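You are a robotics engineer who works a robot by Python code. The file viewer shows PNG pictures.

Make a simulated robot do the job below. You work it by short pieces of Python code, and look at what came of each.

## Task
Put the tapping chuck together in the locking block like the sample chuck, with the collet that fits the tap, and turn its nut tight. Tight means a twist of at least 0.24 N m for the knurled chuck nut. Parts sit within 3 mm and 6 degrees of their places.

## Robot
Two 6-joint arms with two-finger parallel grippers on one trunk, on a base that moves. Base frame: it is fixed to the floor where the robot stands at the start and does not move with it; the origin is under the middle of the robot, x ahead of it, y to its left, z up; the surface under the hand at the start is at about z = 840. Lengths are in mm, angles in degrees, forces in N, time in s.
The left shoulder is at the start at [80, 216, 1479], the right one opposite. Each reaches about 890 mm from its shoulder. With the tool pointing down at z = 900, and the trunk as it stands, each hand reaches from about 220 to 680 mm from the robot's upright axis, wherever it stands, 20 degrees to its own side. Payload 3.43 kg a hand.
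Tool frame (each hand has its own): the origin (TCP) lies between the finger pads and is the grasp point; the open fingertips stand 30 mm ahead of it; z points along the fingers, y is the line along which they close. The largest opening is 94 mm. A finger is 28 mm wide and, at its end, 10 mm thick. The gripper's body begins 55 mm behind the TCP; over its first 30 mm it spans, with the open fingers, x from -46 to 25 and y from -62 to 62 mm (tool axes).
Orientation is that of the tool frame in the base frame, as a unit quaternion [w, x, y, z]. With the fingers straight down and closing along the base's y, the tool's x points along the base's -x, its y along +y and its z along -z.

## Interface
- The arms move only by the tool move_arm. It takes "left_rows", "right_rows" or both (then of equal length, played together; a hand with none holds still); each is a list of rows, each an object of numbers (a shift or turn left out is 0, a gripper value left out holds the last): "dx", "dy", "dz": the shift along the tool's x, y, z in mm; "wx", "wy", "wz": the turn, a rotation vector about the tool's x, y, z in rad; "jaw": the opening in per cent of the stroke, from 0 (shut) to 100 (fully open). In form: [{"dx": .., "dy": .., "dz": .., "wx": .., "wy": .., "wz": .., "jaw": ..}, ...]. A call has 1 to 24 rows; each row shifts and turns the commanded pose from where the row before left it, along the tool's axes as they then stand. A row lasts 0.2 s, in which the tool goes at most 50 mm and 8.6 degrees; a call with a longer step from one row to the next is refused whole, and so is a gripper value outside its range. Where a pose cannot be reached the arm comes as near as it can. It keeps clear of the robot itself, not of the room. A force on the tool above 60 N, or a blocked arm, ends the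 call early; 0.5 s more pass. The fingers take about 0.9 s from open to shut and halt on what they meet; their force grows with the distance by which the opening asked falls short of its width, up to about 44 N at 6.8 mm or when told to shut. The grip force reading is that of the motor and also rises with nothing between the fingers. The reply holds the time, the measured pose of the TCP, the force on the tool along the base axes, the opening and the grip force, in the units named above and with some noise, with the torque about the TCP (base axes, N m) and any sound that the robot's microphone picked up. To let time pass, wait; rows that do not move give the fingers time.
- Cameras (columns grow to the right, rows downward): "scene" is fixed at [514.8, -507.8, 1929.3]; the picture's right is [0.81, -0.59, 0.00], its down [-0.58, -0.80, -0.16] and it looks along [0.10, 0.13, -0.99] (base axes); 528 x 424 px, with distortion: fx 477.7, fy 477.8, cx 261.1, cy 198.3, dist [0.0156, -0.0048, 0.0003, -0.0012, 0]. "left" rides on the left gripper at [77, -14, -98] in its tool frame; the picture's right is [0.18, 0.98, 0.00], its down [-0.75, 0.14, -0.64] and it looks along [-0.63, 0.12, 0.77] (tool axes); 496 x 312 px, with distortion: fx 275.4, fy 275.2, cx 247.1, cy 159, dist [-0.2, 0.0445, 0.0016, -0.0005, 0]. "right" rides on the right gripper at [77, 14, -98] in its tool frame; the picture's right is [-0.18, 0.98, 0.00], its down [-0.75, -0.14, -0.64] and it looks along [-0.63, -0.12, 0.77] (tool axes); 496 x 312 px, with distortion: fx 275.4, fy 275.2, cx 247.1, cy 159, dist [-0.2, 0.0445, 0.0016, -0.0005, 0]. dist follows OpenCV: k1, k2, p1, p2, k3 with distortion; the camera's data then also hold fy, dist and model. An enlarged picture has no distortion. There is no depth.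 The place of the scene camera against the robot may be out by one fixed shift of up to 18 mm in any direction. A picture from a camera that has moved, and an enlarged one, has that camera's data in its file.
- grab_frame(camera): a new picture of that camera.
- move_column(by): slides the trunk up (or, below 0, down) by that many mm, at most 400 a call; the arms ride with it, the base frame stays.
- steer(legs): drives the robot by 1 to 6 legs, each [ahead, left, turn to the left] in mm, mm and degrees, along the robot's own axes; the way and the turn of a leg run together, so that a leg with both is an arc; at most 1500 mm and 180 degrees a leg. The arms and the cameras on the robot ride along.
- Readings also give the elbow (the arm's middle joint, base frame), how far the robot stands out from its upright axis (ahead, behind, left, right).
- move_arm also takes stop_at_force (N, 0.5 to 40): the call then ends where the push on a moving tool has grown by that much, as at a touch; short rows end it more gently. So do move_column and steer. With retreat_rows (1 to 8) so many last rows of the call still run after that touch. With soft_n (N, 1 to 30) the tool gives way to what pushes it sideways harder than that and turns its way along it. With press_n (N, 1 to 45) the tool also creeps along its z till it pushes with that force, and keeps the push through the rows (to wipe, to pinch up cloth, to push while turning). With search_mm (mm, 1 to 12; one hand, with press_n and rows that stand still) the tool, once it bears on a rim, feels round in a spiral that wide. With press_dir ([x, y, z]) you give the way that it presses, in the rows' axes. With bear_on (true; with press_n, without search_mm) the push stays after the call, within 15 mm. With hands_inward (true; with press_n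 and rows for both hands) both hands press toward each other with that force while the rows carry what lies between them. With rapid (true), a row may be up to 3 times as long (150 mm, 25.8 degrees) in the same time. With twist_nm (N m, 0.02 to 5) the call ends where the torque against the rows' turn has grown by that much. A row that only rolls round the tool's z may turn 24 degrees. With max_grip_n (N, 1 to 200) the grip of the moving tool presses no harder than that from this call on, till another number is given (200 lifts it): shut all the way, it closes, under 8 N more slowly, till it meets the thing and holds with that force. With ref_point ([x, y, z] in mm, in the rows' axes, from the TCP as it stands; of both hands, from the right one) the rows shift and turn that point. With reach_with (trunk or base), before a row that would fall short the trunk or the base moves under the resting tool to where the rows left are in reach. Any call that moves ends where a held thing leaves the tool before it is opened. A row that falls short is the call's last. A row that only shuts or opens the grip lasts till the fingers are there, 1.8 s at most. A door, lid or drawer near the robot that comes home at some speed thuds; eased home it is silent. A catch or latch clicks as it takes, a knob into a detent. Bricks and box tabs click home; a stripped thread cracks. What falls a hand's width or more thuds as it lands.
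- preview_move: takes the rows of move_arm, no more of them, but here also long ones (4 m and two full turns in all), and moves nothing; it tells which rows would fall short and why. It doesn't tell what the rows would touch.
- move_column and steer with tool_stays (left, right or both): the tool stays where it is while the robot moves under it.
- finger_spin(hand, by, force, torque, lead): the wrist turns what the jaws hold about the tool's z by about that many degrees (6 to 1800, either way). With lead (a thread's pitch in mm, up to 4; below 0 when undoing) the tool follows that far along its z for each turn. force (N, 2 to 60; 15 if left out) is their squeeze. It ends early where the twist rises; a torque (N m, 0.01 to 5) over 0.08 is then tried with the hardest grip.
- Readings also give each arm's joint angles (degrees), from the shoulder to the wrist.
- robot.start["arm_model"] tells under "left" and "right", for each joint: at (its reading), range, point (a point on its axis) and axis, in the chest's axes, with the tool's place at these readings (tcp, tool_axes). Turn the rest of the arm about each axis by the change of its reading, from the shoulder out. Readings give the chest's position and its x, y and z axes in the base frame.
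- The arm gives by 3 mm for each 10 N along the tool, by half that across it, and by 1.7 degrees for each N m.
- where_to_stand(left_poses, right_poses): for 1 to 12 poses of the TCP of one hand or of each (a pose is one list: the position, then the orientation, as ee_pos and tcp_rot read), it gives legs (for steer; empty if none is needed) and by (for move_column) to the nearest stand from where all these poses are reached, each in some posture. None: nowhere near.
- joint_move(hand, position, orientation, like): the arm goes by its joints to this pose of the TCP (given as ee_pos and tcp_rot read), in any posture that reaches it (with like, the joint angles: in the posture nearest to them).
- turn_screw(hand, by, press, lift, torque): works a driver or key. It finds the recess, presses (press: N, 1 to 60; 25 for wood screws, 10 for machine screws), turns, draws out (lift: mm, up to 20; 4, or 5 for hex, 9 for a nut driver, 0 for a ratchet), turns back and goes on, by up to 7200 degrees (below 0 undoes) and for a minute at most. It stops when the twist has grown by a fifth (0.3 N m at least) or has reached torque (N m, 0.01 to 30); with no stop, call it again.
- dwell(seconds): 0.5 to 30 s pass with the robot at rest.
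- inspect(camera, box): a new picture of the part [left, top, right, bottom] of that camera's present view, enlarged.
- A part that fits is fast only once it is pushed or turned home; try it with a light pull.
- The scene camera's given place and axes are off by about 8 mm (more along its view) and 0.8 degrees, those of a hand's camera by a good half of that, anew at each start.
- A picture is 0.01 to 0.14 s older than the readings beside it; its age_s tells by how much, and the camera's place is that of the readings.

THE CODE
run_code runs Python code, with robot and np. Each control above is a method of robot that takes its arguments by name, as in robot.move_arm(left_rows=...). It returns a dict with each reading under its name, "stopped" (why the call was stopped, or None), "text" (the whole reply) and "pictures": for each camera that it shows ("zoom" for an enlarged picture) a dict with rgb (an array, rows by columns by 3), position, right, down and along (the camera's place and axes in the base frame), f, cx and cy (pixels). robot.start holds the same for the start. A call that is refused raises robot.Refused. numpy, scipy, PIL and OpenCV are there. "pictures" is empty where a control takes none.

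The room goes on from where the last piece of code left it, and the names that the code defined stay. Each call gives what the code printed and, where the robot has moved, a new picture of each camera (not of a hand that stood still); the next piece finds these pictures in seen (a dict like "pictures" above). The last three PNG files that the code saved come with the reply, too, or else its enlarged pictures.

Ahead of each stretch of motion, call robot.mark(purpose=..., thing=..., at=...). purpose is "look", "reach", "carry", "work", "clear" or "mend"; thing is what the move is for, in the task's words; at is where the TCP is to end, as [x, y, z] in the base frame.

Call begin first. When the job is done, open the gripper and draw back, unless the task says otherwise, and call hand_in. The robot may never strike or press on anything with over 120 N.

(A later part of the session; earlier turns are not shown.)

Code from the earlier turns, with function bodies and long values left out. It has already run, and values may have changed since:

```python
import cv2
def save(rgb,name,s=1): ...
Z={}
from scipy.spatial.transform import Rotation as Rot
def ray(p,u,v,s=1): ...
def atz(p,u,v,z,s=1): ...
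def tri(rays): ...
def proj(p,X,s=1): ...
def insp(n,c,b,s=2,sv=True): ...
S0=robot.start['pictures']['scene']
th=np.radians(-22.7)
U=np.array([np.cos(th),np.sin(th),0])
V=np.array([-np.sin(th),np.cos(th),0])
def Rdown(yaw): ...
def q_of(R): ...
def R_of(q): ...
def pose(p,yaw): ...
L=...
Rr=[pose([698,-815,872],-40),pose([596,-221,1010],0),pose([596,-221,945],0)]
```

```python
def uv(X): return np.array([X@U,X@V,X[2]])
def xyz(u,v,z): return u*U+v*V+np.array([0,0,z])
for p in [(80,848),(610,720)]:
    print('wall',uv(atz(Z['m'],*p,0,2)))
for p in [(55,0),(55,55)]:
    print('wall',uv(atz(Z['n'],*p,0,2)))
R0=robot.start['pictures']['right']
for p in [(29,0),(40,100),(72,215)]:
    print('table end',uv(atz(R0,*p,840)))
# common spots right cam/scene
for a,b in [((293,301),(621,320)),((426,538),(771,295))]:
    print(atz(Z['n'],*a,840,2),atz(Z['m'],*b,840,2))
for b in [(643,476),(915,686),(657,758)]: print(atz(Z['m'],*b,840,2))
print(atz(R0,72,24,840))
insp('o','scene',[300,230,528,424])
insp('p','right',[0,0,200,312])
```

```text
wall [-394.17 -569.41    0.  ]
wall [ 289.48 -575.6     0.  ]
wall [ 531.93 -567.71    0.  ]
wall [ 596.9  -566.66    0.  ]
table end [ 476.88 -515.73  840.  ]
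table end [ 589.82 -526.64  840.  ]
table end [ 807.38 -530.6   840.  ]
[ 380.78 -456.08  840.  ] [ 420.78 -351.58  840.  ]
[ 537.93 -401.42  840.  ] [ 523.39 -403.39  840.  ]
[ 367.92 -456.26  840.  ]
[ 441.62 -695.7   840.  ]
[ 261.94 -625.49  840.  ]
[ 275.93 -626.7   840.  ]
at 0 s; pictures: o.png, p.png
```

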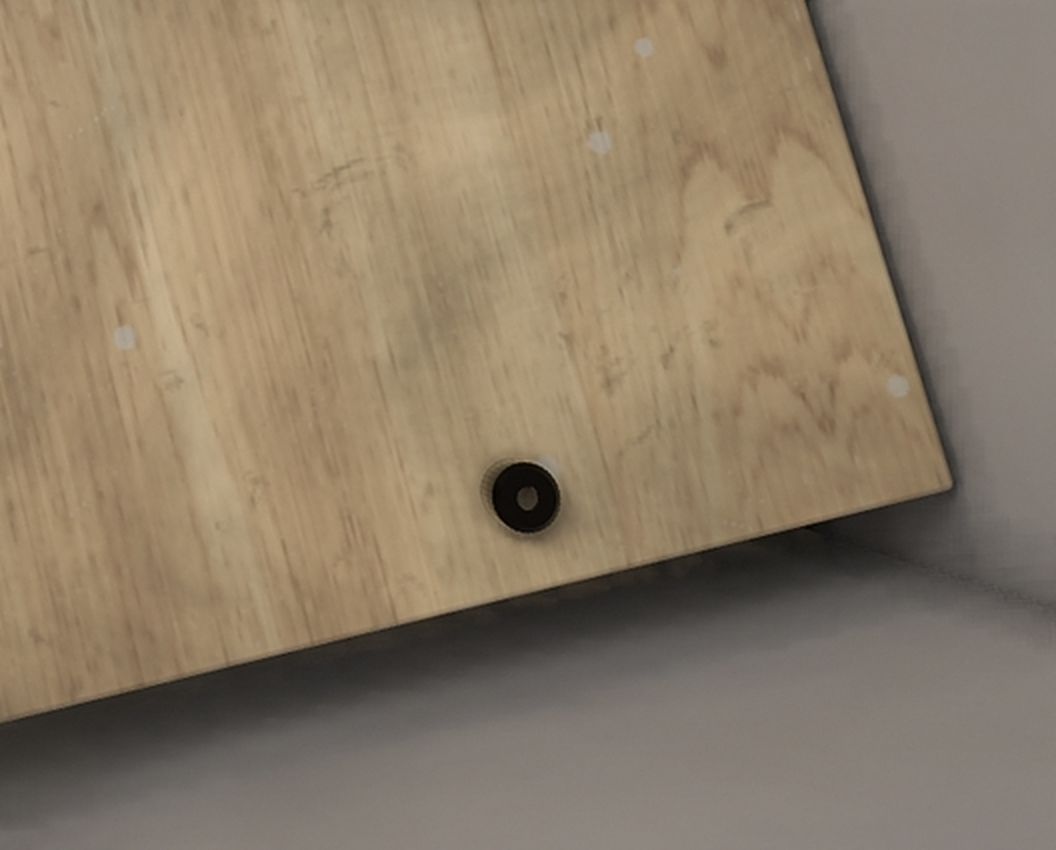

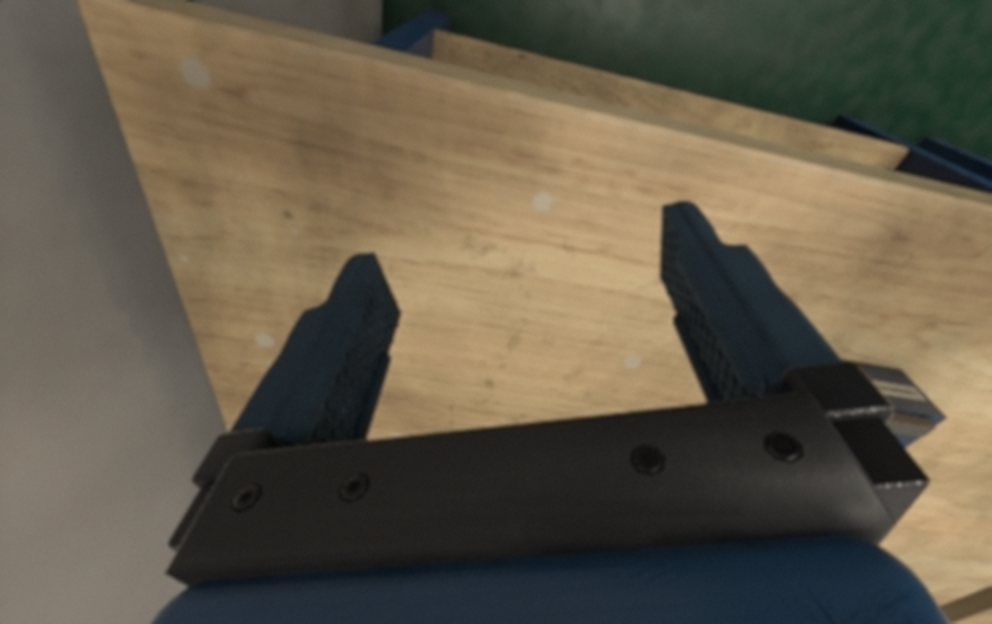

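```python
from scipy.spatial.transform import Slerp
LAST={'r':robot.start}
LOG=[]
def upd(r):
    if 'left_ee_pos' in r or 'right_ee_pos' in r:
        LAST['r']={**LAST['r'],**r}; LOG.append({k:v for k,v in r.items() if k!='pictures'})
    return r
def cur(h):
    r=LAST['r'];return np.array(r[h+'_ee_pos'],float),R_of(r[h+'_tcp_rot'])
def yaw_of(R): return np.degrees(np.arctan2(-R[1,0],-R[0,0]))
def show(r,h):
    p,R=cur(h)
    print('t',r.get('time_s'),'stopped',r['stopped'],'| pos',p,'uv',uv(p),'yaw %.2f'%yaw_of(R),'zaxis',np.degrees(R[:2,2]),'| F',r[h+'_ft_force'],'T',r[h+'_wrist_torque'],'open',r[h+'_opening'],'gf',r[h+'_gripper_force'],'q',r[h+'_joint angles'],'chest',r['chest position'])
def rounded(pts,rad):
    pts=[np.array(p,float) for p in pts]; out=[pts[0]]
    if np.isscalar(rad): rad=[rad]*(len(pts)-2)
    for i in range(1,len(pts)-1):
        a,b,c=pts[i-1],pts[i],pts[i+1]
        la,lc=np.linalg.norm(a-b),np.linalg.norm(c-b)
        ra=min(rad[i-1],la*(1 if i==1 else .5));rc=min(rad[i-1],lc*(1 if i==len(pts)-2 else .5))
        p0=b+(a-b)/la*ra;p2=b+(c-b)/lc*rc
        for t in np.linspace(0,1,20): out.append((1-t)**2*p0+2*t*(1-t)*b+t*t*p2)
    out.append(pts[-1]);return np.array(out)
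def plan(h,pts,yaw=None,jaw=None,speed=180,rad=30,turn=(0,1),R1=None,n=None,start=None,jawspan=(0,0.8)):
    p0,R0=cur(h) if start is None else start
    if R1 is None: R1=R0 if yaw is None else Rdown(yaw)
    P=rounded([p0]+list(pts),rad)
    s=np.r_[0,np.cumsum(np.linalg.norm(np.diff(P,axis=0),axis=1))];Ls=s[-1]
    rv=Rot.from_matrix(R0.T@R1).as_rotvec()
    j0=LAST['r'][h+'_opening']/94*100
    N=n or 1
    while True:
        t=(np.arange(N)+.5)/N; w=np.minimum(1,np.minimum(t,1-t)/0.3); f=np.cumsum(w)/w.sum()
        rows=[];pp,Rp=p0,R0;ok=True
        for fi in f:
            p=np.array([np.interp(fi*Ls,s,P[:,k]) for k in range(3)])
            g=np.clip((fi-turn[0])/(turn[1]-turn[0]),0,1)
            R=R0@Rot.from_rotvec(rv*g).as_matrix()
            d=Rp.T@(p-pp);ww=Rot.from_matrix(Rp.T@R).as_rotvec()
            if np.linalg.norm(d)>min(49,speed*.2) or np.degrees(np.linalg.norm(ww))>8.4: ok=False
            row=dict(zip(['dx','dy','dz','wx','wy','wz'],[float(x) for x in np.r_[d,ww]]))
            if jaw is not None and fi>=jawspan[0]: row['jaw']=float(np.clip(jaw/94*100,0,100))
            rows.append(row);pp,Rp=p,R
        if ok: return rows
        N+=1
def run(h,rows,**kw):
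    for i in range(0,len(rows),24):
        r=upd(robot.move_arm(**{h+'_rows':rows[i:i+24]},**kw))
        if r['stopped']: break
    show(r,h);return r
def go(h,pts,yaw=None,jaw=None,speed=180,rad=30,turn=(0,1),R1=None,n=None,jawspan=(0,.8),**kw):
    rows=plan(h,pts,yaw,jaw,speed,rad,turn,R1,n,jawspan=jawspan);print(len(rows),'rows')
    return run(h,rows,**kw)
C=xyz(228,-150,0);H=-14
Rh=Rot.from_euler('z',H,degrees=True).as_matrix()
wait=xyz(780,-400,1005)
pre=Rh.T@(wait-C);print(C,pre)
rows=plan('right',[pre],yaw=-22.7-H,jaw=56)
print(len(rows),robot.preview_move(right_rows=rows)['text'])
r=robot.grab_frame(camera='left');print(r['text'],r.keys())
insp('q','scene',[105,275,215,365])
insp('r','scene',[35,0,165,110])
```

```text
[ 152.45 -226.37    0.  ] [ 507.83 -330.62 1005.  ]
9 every row is in reach
taken dict_keys(['stopped', 'text', 'taken', 'pictures'])
at 0 s; pictures: scene, q.png, r.png
```

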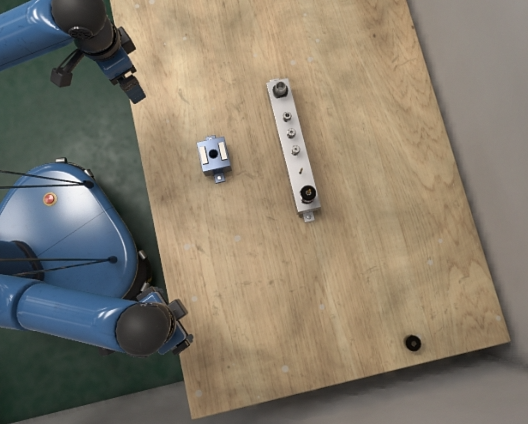

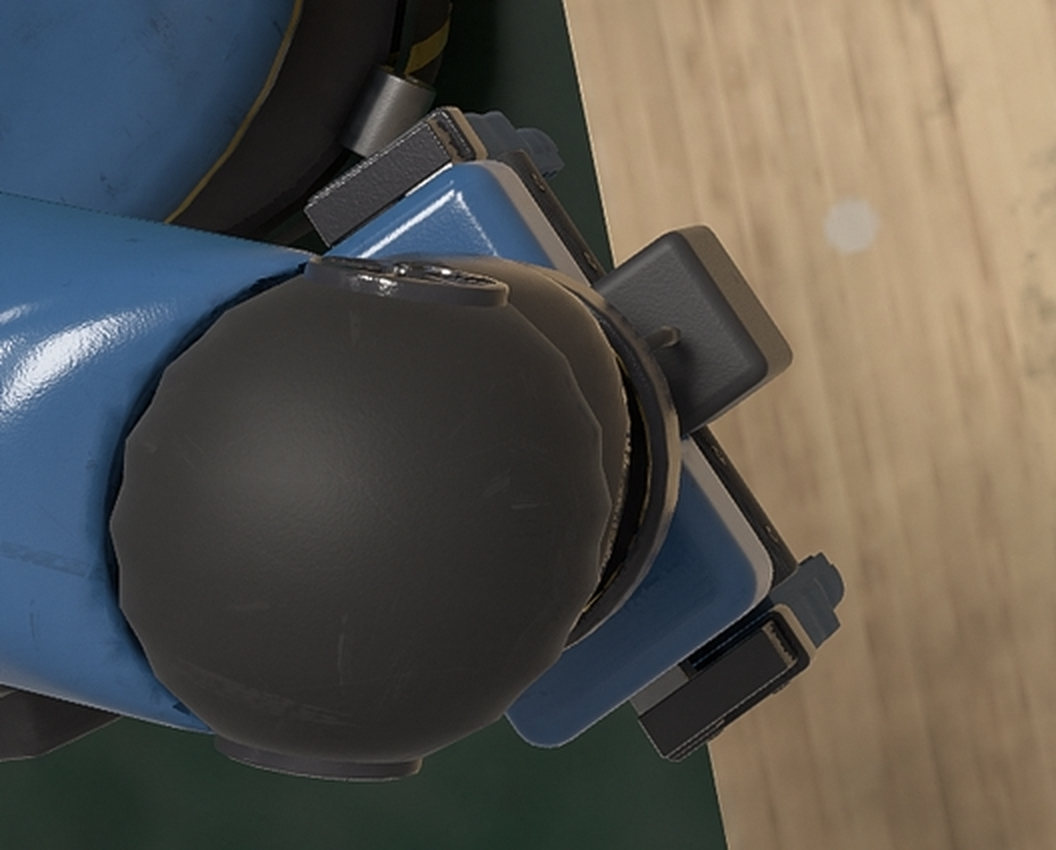

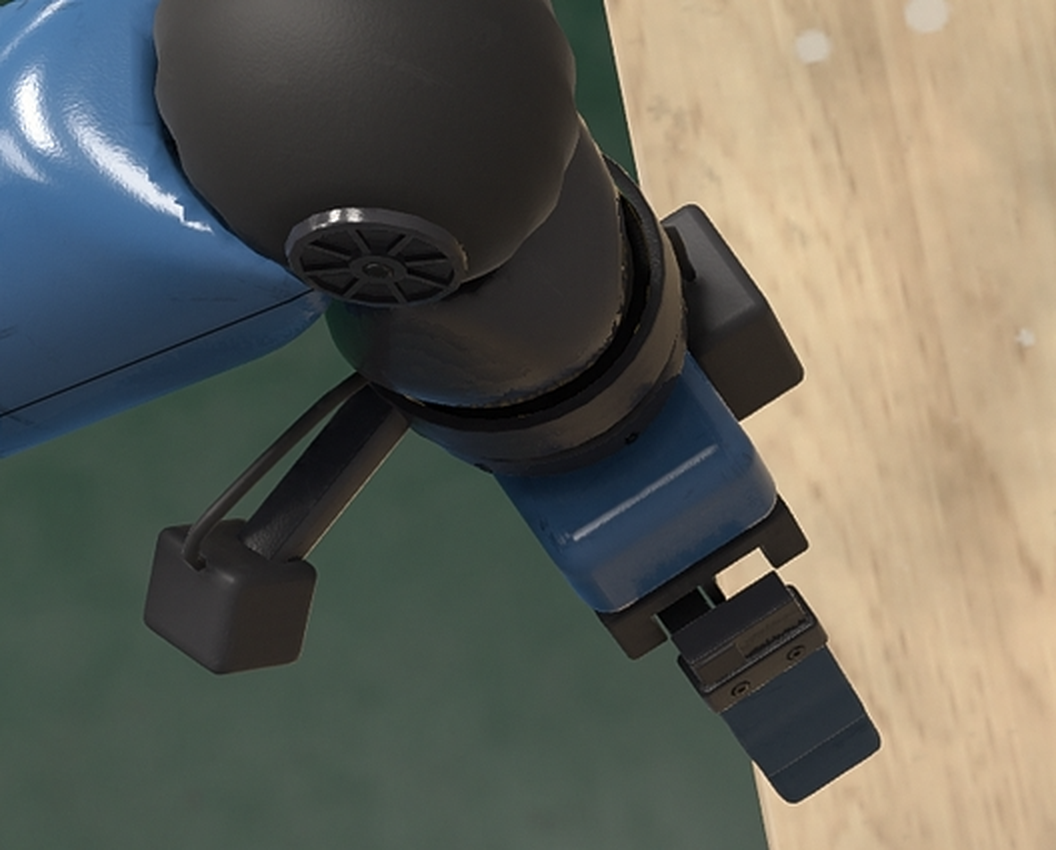

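```python
VIEWS={'left':[],'right':[]}
def tiles(h,tag):
    ims=[robot.grab_frame(camera=h)['pictures'][h]]
    for x0,y0 in [(10,0),(165,0),(320,0),(10,100),(165,100),(320,100)]:
        ims.append(robot.inspect(camera=h,box=[x0,y0,x0+166,y0+110])['pictures']['zoom'])
    p,R=cur(h)
    VIEWS[h].append(dict(tag=tag,ims=ims,p=p,R=R,open=LAST['r'][h+'_opening']))
    print(tag,'cam in tool',R.T@(ims[0]['position']-p),R.T@(ims[-1]['position']-p))
tiles('left','start');tiles('right','start')
SC=[robot.inspect(camera='scene',box=[x,y,x+132,y+106])['pictures']['zoom'] for x in (130,255,380) for y in (0,105,210,315)]
robot.mark(purpose='reach',thing='chuck nut',at=[float(x) for x in wait])
r=run('right',rows)
a=np.radians(H);M=np.array([[np.sin(a),-(1-np.cos(a))],[1-np.cos(a),np.sin(a)]])/a
leg=np.linalg.solve(M,C[:2]);print(leg)
robot.mark(purpose='reach',thing='chuck body',at=[float(x) for x in C+Rh@cur('left')[0]])
r=upd(robot.steer(legs=[[float(leg[0]),float(leg[1]),H]]));print(r['text'])
print(uv(cur('left')[0]),uv(cur('right')[0]),uv(np.array(r['chest position'])))
```

```text
start cam in tool [ 74.5  -14.3  -98.58] [ 74.5  -14.3  -98.58]
start cam in tool [ 76.73  14.25 -99.25] [ 76.73  14.25 -99.25]
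t 2.3 stopped None | pos [ 508.9 -327.3 1005.7] uv [ 595.79 -105.56 1005.7 ] yaw -8.49 zaxis [0.12 0.11] | F [-0.5, -0.1, -0.6] T [0.01, -0.02, -0.01] open 56.0 gf 0.1 q [14.8, 15.2, 0.0, 94.4, 0.1, -109.5, -6.3] chest [0.4, 0.7, 1478.6]
[ 179.35 -206.61]
time_s: 8.8
left_ee_pos: [651.9, -377.0, 1080.0]
left_tcp_rot: [0.0, 0.117, 0.993, 0.0]
left_ft_force: [-0.2, 0.4, 0.6]
left_wrist_torque: [0.02, -0.02, 0.03]
left_opening: 93.8
left_gripper_force: 0.0
left_joint angles: [-29.5, 30.2, 0.0, 85.0, 0.0, -115.2, 29.5]
left_elbow: [430.5, -170.7, 1186.0]
right_ee_pos: [563.6, -653.7, 1004.9]
right_tcp_rot: [0.0, 0.19, 0.982, 0.0]
right_ft_force: [-0.1, -0.1, 0.0]
right_wrist_torque: [-0.01, -0.03, 0.01]
right_opening: 56.0
right_gripper_force: 0.1
right_joint angles: [14.9, 15.2, 0.0, 94.4, 0.1, -109.5, -6.4]
right_elbow: [289.6, -504.3, 1139.7]
trunk travel left (down, up): [-810.0, 30.0]
robot x, y, heading: [146.0, -216.5, -13.2]
stands out: [584.0, 392.0, 317.0, 380.0]
chest position: [145.9, -215.8, 1478.7]
chest axes: [[0.9727, -0.2319, -0.0002], [0.2319, 0.9727, 0.0001], [0.0002, -0.0001, 1.0]]
stops so far: 1
stopped in leg 1: the robot was blocked (the scanner: something stands in the base's way); the commanded pose is now the measured one
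[ 746.89  -96.22 1080.  ] [ 772.21 -385.57 1004.9 ] [ 217.88 -142.78 1478.7 ]
at 9 s; pictures: scene, right, left, 072_zoom.png, 073_zoom.png, 074_zoom.png
```

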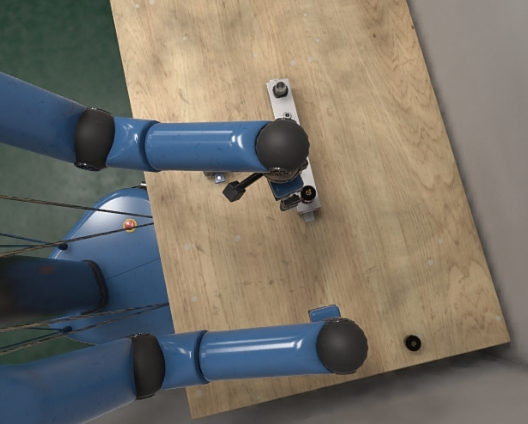

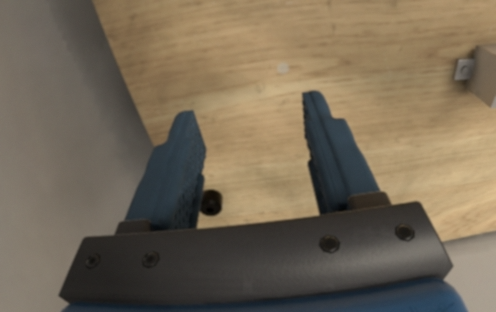

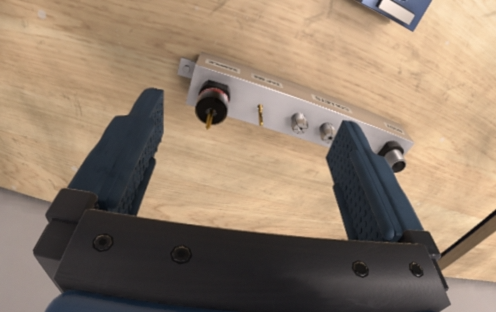

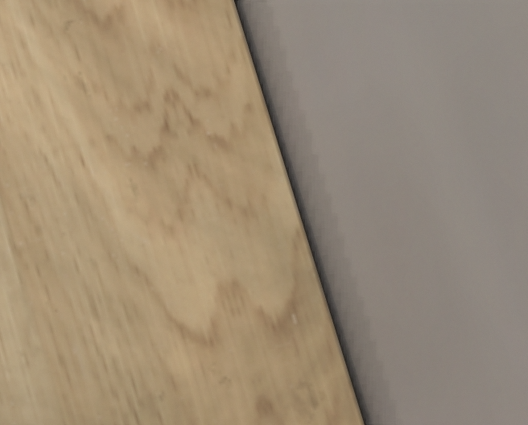

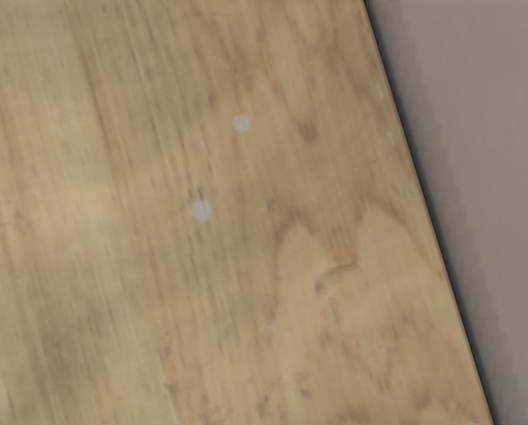

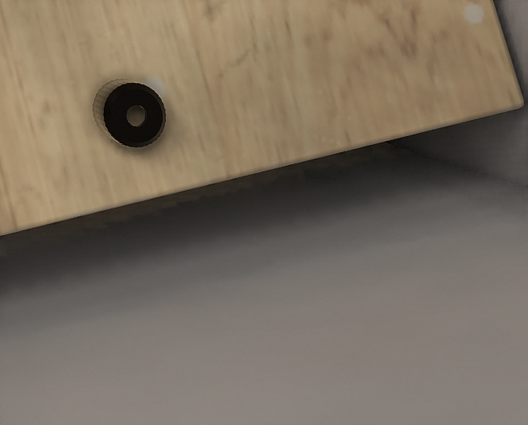

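```python
tiles('left','stand');tiles('right','stand')
for h in ('left','right'):
    for v in VIEWS[h]:
        p=v['ims'][0];Rc=np.array([p['right'],p['down'],p['along']]).T
        print(h,v['tag'],p['position'],np.round(v['R'].T@Rc,4).T.tolist())
print(seen['left']['position'],seen['right']['position'])
insp('s1','left',[180,70,280,135])
insp('s2','left',[255,90,345,150])
insp('s3','left',[355,120,437,175])
```

```text
stand cam in tool [ 76.63 -14.51 -98.5 ] [ 76.63 -14.51 -98.5 ]
stand cam in tool [ 78.2   14.37 -98.3 ] [ 78.2   14.37 -98.3 ]
left start [ 454.7  -53.3 1178.2] [[0.1843, 0.9829, -0.0001], [-0.7558, 0.1417, -0.6393], [-0.6284, 0.118, 0.7689]]
left stand [ 574.  -373.3 1178.5] [[0.186, 0.9826, 0.0007], [-0.7527, 0.1429, -0.6427], [-0.6315, 0.1189, 0.7661]]
right start [ 261.5 -452.3 1098.2] [[-0.1825, 0.9832, 0.0001], [-0.7518, -0.1395, -0.6445], [-0.6337, -0.1177, 0.7646]]
right stand [ 496.4 -611.2 1103.2] [[-0.1828, 0.9831, -0.0013], [-0.7522, -0.1407, -0.6438], [-0.6331, -0.1167, 0.7652]]
[ 574.  -373.3 1178.5] [ 496.4 -611.2 1103.2]
at 9 s; pictures: s1.png, s2.png, s3.png
```

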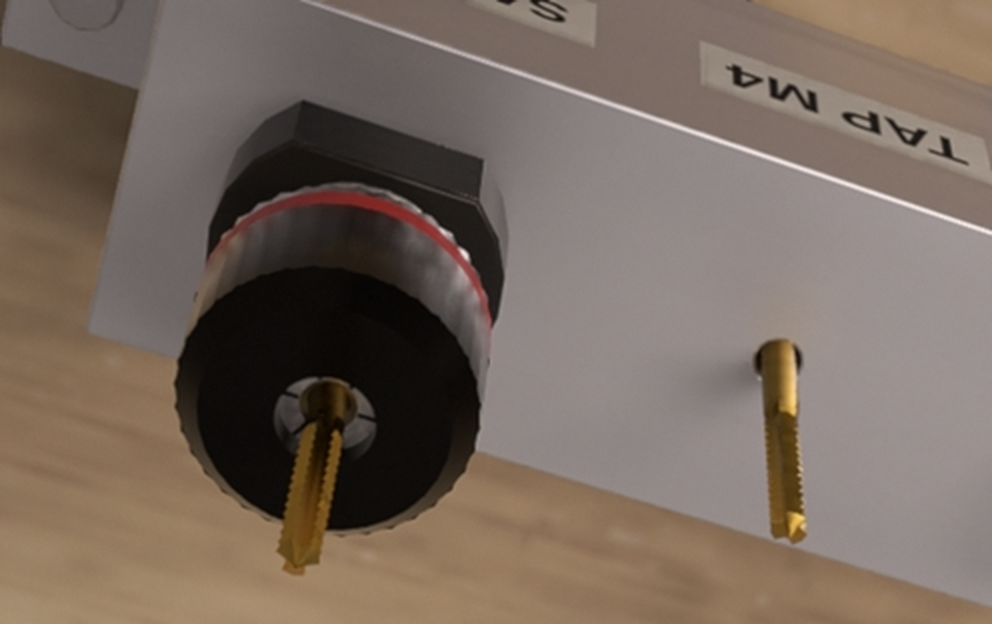

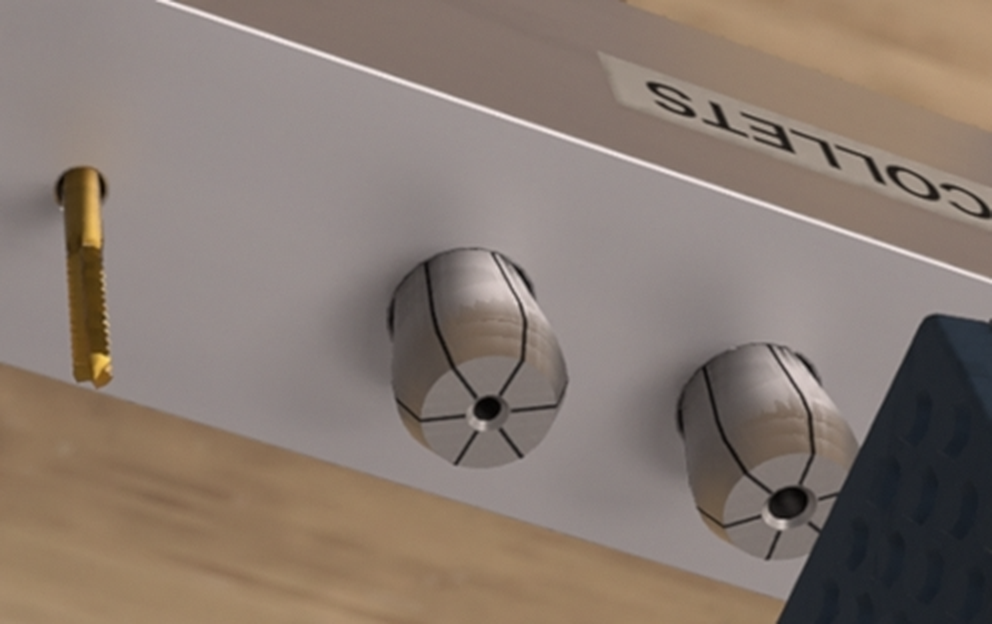

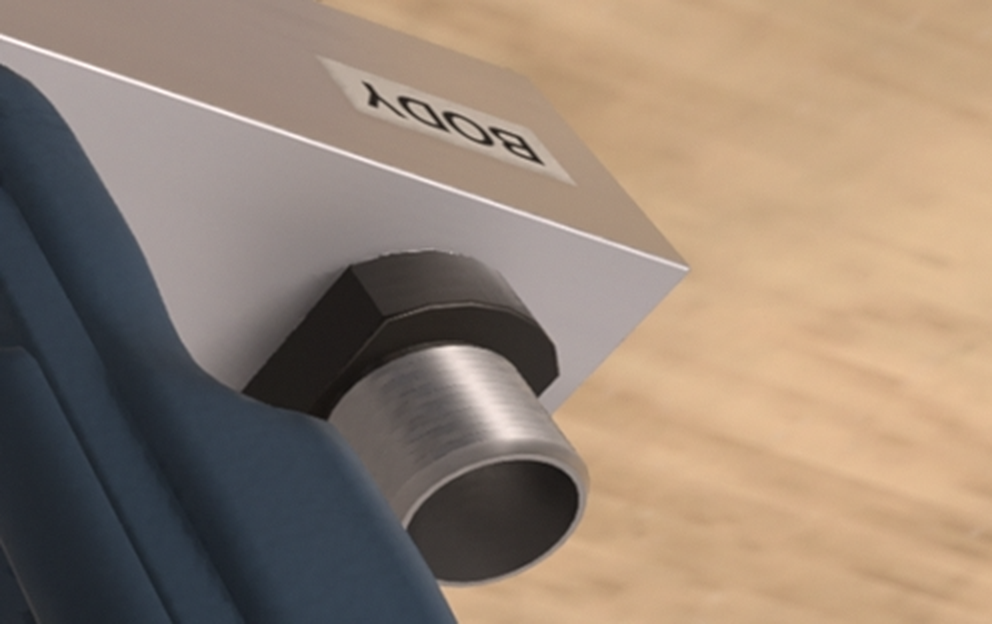

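```python
insp('f1','left',[100,80,190,170])
insp('f2','left',[310,112,400,200])
r=robot.grab_frame(camera='left');save(r['pictures']['left']['rgb'],'full.png',2.2)
def camnom(h):
    s=1 if h=='left' else -1
    a=np.radians(10.63);e=np.radians(40.0)
    right=np.array([s*np.sin(a),np.cos(a),0]);along=np.array([-np.cos(a)*np.sin(e),s*np.sin(a)*np.sin(e),np.cos(e)])
    return np.array([76.7,-s*14.4,-98.2]),np.array([right,np.cross(along,right),along]).T
print(camnom('left'))
def withpose(p,o,Rc):
    q=dict(p);q['position']=np.array(o);q['right'],q['down'],q['along']=Rc.T;return q
for n,y in (('f1',-46.9),('f2',46.9)):
    print(proj(withpose(Z[n],*camnom('left')),[[14,y,30],[-14,y,30],[14,y,10],[-14,y,10]],2))
```

```text
(array([ 76.7, -14.4, -98.2]), array([[ 0.18, -0.75, -0.63],
       [ 0.98,  0.14,  0.12],
       [ 0.  , -0.64,  0.77]]))
[[618.35  27.32]
 [625.07 332.61]
 [544.62 150.38]
 [561.66 474.01]]
[[352.62   3.87]
 [229.27 274.08]
 [424.28 144.01]
 [279.51 425.48]]
at 9 s; pictures: f1.png, f2.png, full.png
```

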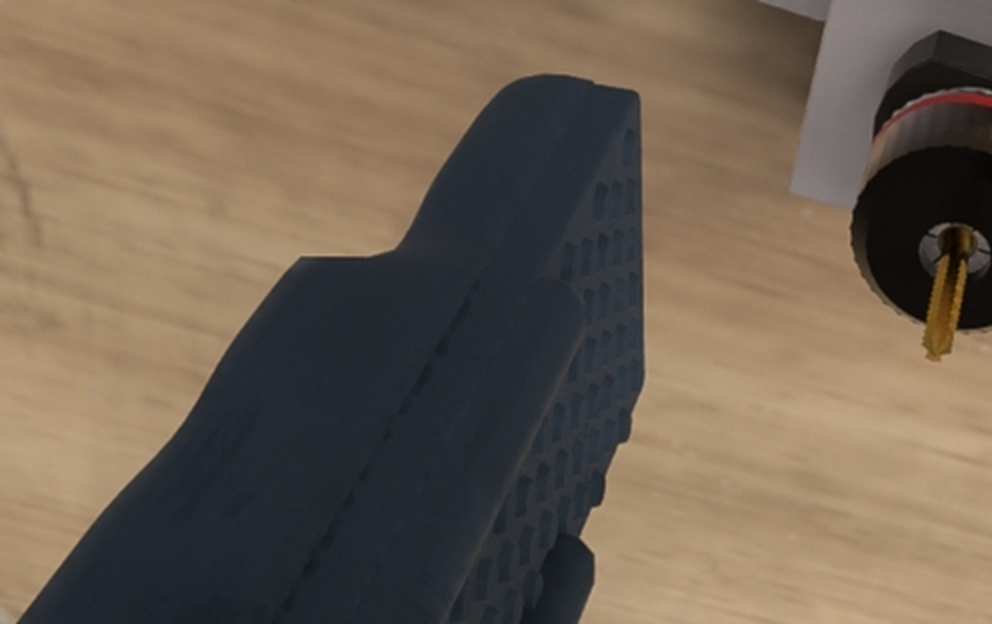

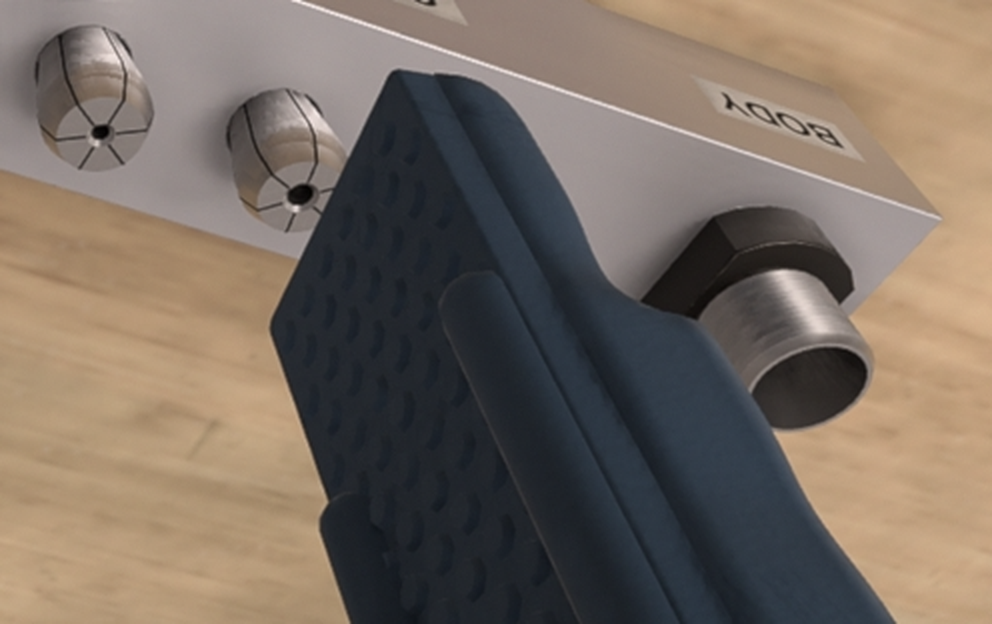

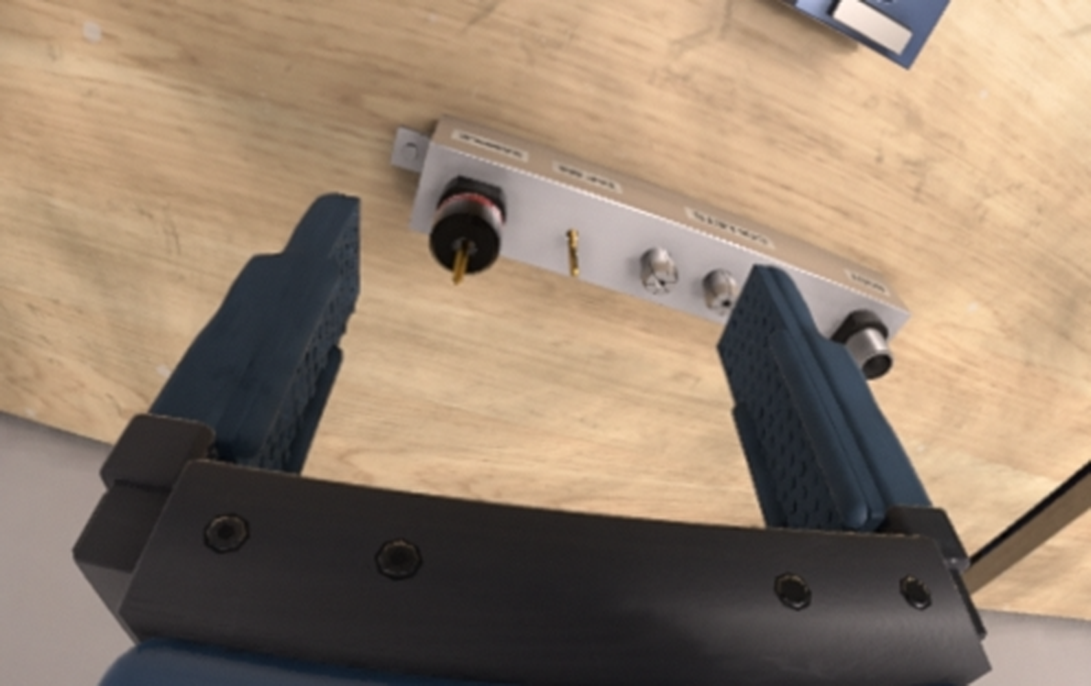

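```python
from scipy.optimize import least_squares
def ncoord(p,u,v,s=1):
    q=withpose(p,np.zeros(3),np.eye(3));o,d=ray(q,u,v,s);return d[:2]/d[2]
def Rc_of(p):
    M=np.array([p['right'],p['down'],p['along']]).T;a,_,b=np.linalg.svd(M);return a@b
CAM={}
def addview(name,h,v):
    p=v['ims'][0]
    tn,Rn=camnom(h)
    Rt=Rc_of(p)@Rn.T; pt=p['position']-Rt@tn
    meas=[(v['p'],v['R']),(pt,Rt)]+v.get('extra',[])
    pm=np.mean([m[0] for m in meas],0);Rm=Rot.from_matrix([m[1] for m in meas]).mean().as_matrix()
    t,Rr=HE[h]
    CAM[name]=dict(h=h,ims=v['ims'],pm=pm,Rm=Rm,n=len(meas),o=pm+Rm@t,R=Rm@Rr,open=v['open'],pt=pm,Rt=Rm)
HE={h:camnom(h) for h in ('left','right')}
FING={'left':[((1,-46.9),ncoord(Z['f1'],638,92,2)),((-1,-46.9),ncoord(Z['f1'],644,385,2)),((1,46.9),ncoord(Z['f2'],394,68,2)),((-1,46.9),ncoord(Z['f2'],270,328,2))],'right':[]}
def fres(h,t,R,w):
    out=[]
    for (sx,y),m in FING[h]:
        X=R.T@(np.array([sx*w,y,30])-t);out+=list(X[:2]/X[2]-m)
    return np.array(out)
s=least_squares(lambda x:fres('left',x[:3],HE['left'][1],x[3])*1650,np.r_[HE['left'][0],14]);print(s.x,s.fun)
HE['left']=(s.x[:3],HE['left'][1])
addview('L0','left',VIEWS['left'][0]);addview('L1','left',VIEWS['left'][1])
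addview('R0','right',VIEWS['right'][0]);addview('R1','right',VIEWS['right'][1])
CAM['S']=dict(h='scene',ims=[S0]+SC,o=S0['position']+[13,0,0],R=Rc_of(S0))
GS=0.6;GU=np.arange(480,1170,GS);GV=np.arange(-515,420,GS)
GG=GU[:,None,None]*U+GV[None,:,None]*V+np.array([0,0,840.])
def box(lo,hi): return np.array([[x,y,z] for x in (lo[0],hi[0]) for y in (lo[1],hi[1]) for z in (lo[2],hi[2])],float)
UVM=np.array([U,V,[0,0,1]])
def ortho(name):
    c=CAM[name];out=np.zeros(GG.shape[:2],np.float32);m=np.zeros(GG.shape[:2],np.uint8)
    Xc=(GG-c['o'])@c['R'];zc=Xc[...,2];zc=np.where(zc>20,zc,1e-3);x=(Xc[...,0]/zc).astype(np.float32);y=(Xc[...,1]/zc).astype(np.float32)
    for p in c['ims'][1:]:
        g=cv2.cvtColor(np.asarray(p['rgb']).astype(np.uint8),cv2.COLOR_RGB2GRAY).astype(np.float32)
        rgb=cv2.GaussianBlur(np.asarray(p['rgb']).astype(np.float32),(0,0),1.5)
        ok=((rgb[...,0]>rgb[...,2]+4)&(rgb[...,0]>85)).astype(np.uint8)
        ok=cv2.erode(ok,np.ones((9,9),np.uint8),borderValue=0,borderType=cv2.BORDER_CONSTANT)
        mx=np.clip(x*p['f']+p['cx'],-1e4,1e4).astype(np.float32);my=np.clip(y*p['f']+p['cy'],-1e4,1e4).astype(np.float32)
        a=np.log(cv2.remap(g,mx,my,cv2.INTER_LINEAR)+1);k=cv2.remap(ok,mx,my,cv2.INTER_NEAREST)
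        for lo,hi in [((788,-165,840),(852,195,965)),((600,-35,840),(682,90,975)),((945,-500,840),(995,-450,865))]:
            B=box(lo,hi)@UVM;B=c['o']+(B-c['o'])*((840-c['o'][2])/(B[:,2]-c['o'][2]))[:,None]
            pts=np.stack([(B@V-GV[0])/GS,(B@U-GU[0])/GS],1).astype(np.int32);cv2.fillConvexPoly(k,cv2.convexHull(pts),0)
        kf=k.astype(np.float32)
        hp=cv2.GaussianBlur(a*kf,(0,0),1.3)/(cv2.GaussianBlur(kf,(0,0),1.3)+1e-6)-cv2.GaussianBlur(a*kf,(0,0),6)/(cv2.GaussianBlur(kf,(0,0),6)+1e-6)
        out[k>0]=hp[k>0];m|=k
    c['ortho']=(out,m,c['o'].copy(),c['R'].copy());return out,m
for n in CAM: ortho(n)
save(np.clip(np.vstack([np.hstack([CAM[n]['ortho'][0] for n in nn]) for nn in (('S','L0'),('L1','R1'))])*2500+128,0,255),'ortho.png',0.45)
insp('s4','left',[345,0,440,50])
```

```text
[ 78.25 -17.24 -92.52  13.48] [ 0.8  -0.33 -0.83 -0.05  0.74  0.74 -0.91 -0.37]
at 9 s; pictures: ortho.png, s4.png
```

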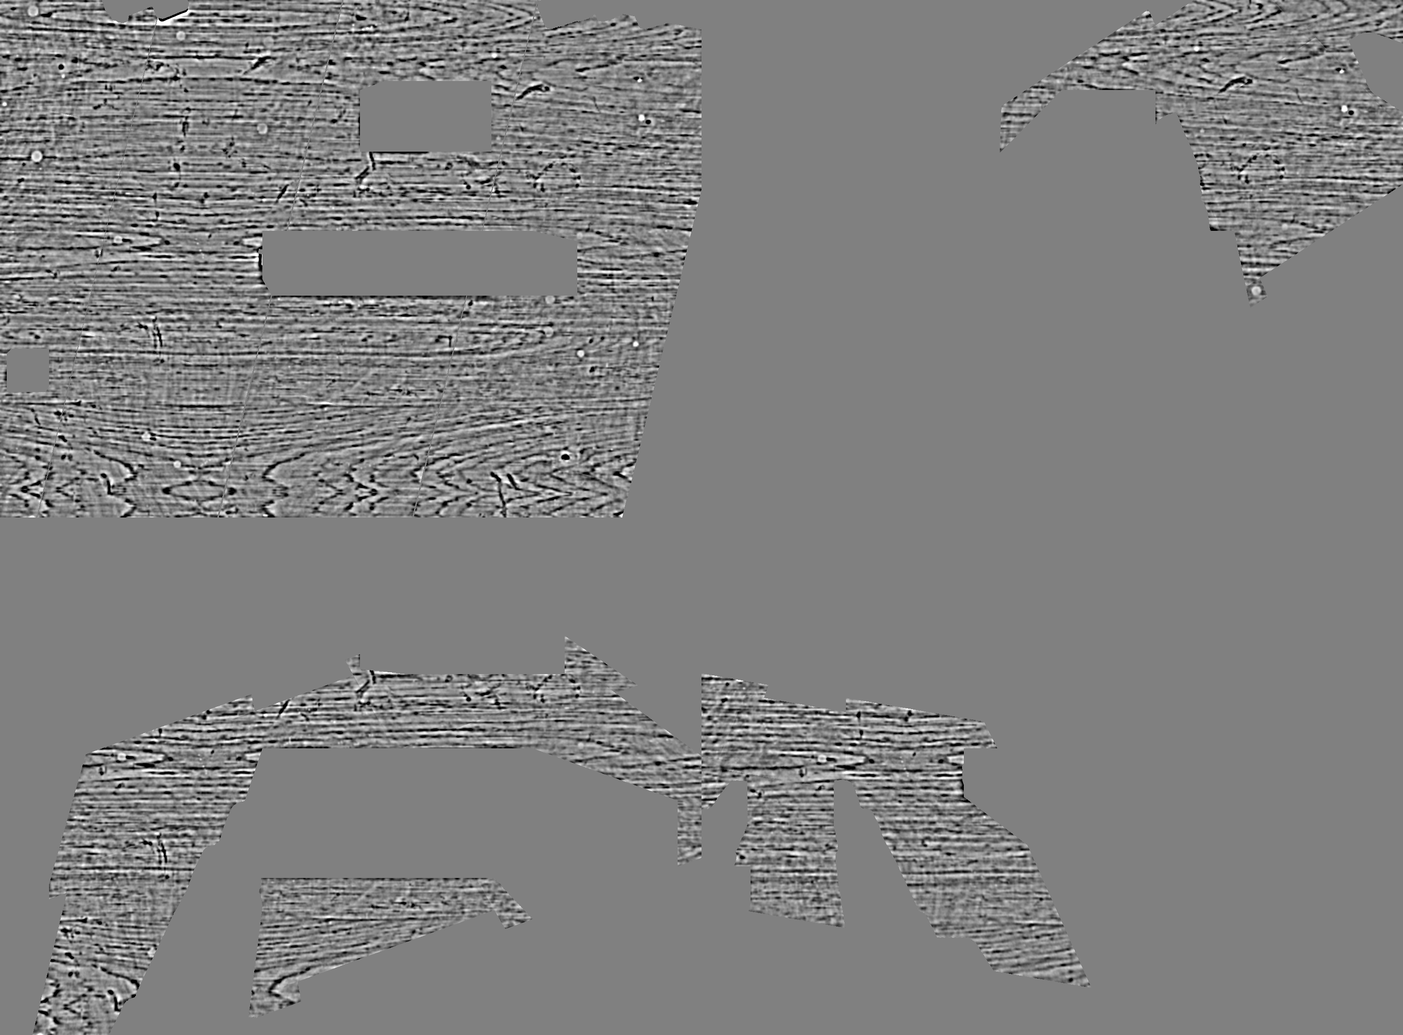

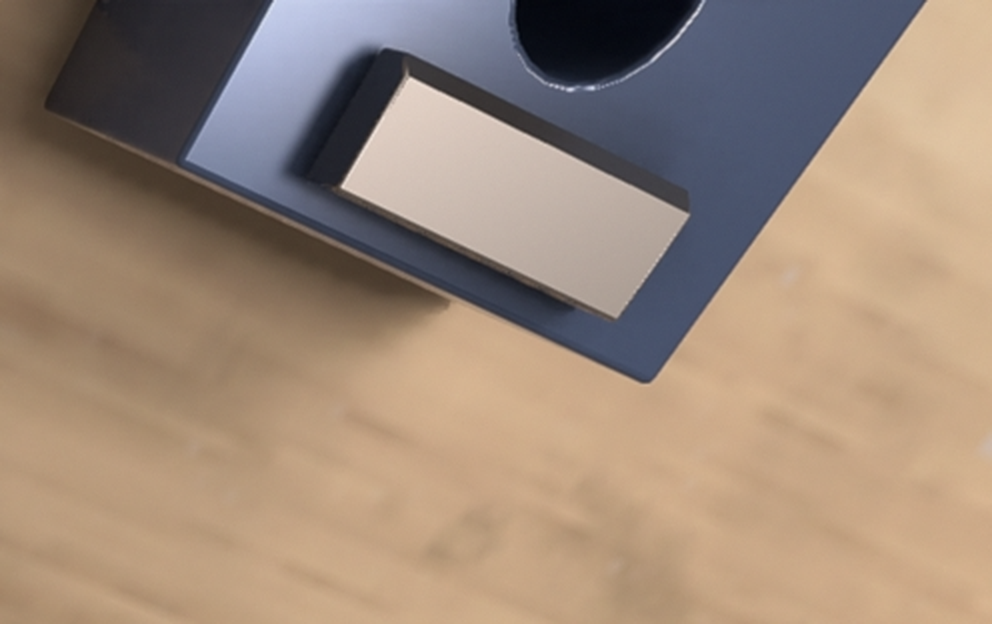

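```python
# pixel convention test
A=robot.inspect(camera='left',box=[230,80,330,143])['pictures']['zoom'];B=robot.inspect(camera='left',box=[130,20,430,209])['pictures']['zoom']
gA=cv2.cvtColor(A['rgb'].astype(np.uint8),cv2.COLOR_RGB2GRAY).astype(np.float32);gB=cv2.cvtColor(B['rgb'].astype(np.uint8),cv2.COLOR_RGB2GRAY).astype(np.float32)
yy,xx=np.mgrid[:gA.shape[0],:gA.shape[1]].astype(np.float32)
w=cv2.remap(gB,(xx-A['cx'])/A['f']*B['f']+B['cx'],(yy-A['cy'])/A['f']*B['f']+B['cy'],cv2.INTER_CUBIC)
W=np.eye(2,3,dtype=np.float32);print(cv2.findTransformECC(cv2.GaussianBlur(gA,(0,0),2),w,W,cv2.MOTION_TRANSLATION),A['f']/B['f'])
def match(name,ref='S',hw=30,sr=18,step=30,thr=0.55):
    a,ma,oa,Ra=CAM[name]['ortho'];b,mb,ob,Rb=CAM[ref]['ortho'];out=[]
    for i in range(hw+sr,a.shape[0]-hw-sr,step):
        for j in range(hw+sr,a.shape[1]-hw-sr,step):
            if ma[i-hw:i+hw+1,j-hw:j+hw+1].mean()<0.97 or mb[i-hw:i+hw+1,j-hw:j+hw+1].mean()<0.97: continue
            c=cv2.matchTemplate(b[i-hw-sr:i+hw+sr+1,j-hw-sr:j+hw+sr+1],a[i-hw:i+hw+1,j-hw:j+hw+1],cv2.TM_CCOEFF_NORMED)
            y,x=np.unravel_index(c.argmax(),c.shape)
            if c[y,x]<thr or min(x,y)==0 or max(x,y)==2*sr: continue
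            dy=y-sr+.5*(c[y-1,x]-c[y+1,x])/(c[y-1,x]-2*c[y,x]+c[y+1,x]);dx=x-sr+.5*(c[y,x-1]-c[y,x+1])/(c[y,x-1]-2*c[y,x]+c[y,x+1])
            Pa=GG[i,j];Pb=Pa+GS*(dy*U+dx*V)
            out.append(np.r_[(Pa-oa)@Ra,(Pb-ob)@Rb,GS*dy,GS*dx,c[y,x]])
    out=np.array(out).reshape(-1,9);MATCH[name]=out
    print(name,len(out),out[:,6:].mean(0),out[:,6:].std(0));return out
MATCH={}
for n in CAM:
    if n!='S': match(n)
insp('f3','right',[140,102,230,192])
insp('f4','right',[270,82,360,172])
```

```text
(0.9236630713652321, array([[ 1.  ,  0.  , -0.21],
       [ 0.  ,  1.  , -0.81]], dtype=float32)) 3.3373648996397325
L0 44 [ 9.16 -1.66  0.96] [1.07 0.78 0.02]
L1 293 [ 3.79 -4.67  0.96] [2.98 3.   0.02]
R0 162 [ 0.37 -1.    0.96] [0.98 0.75 0.02]
R1 194 [-2.02 -4.82  0.96] [0.81 1.62 0.02]
at 9 s; pictures: f3.png, f4.png
```

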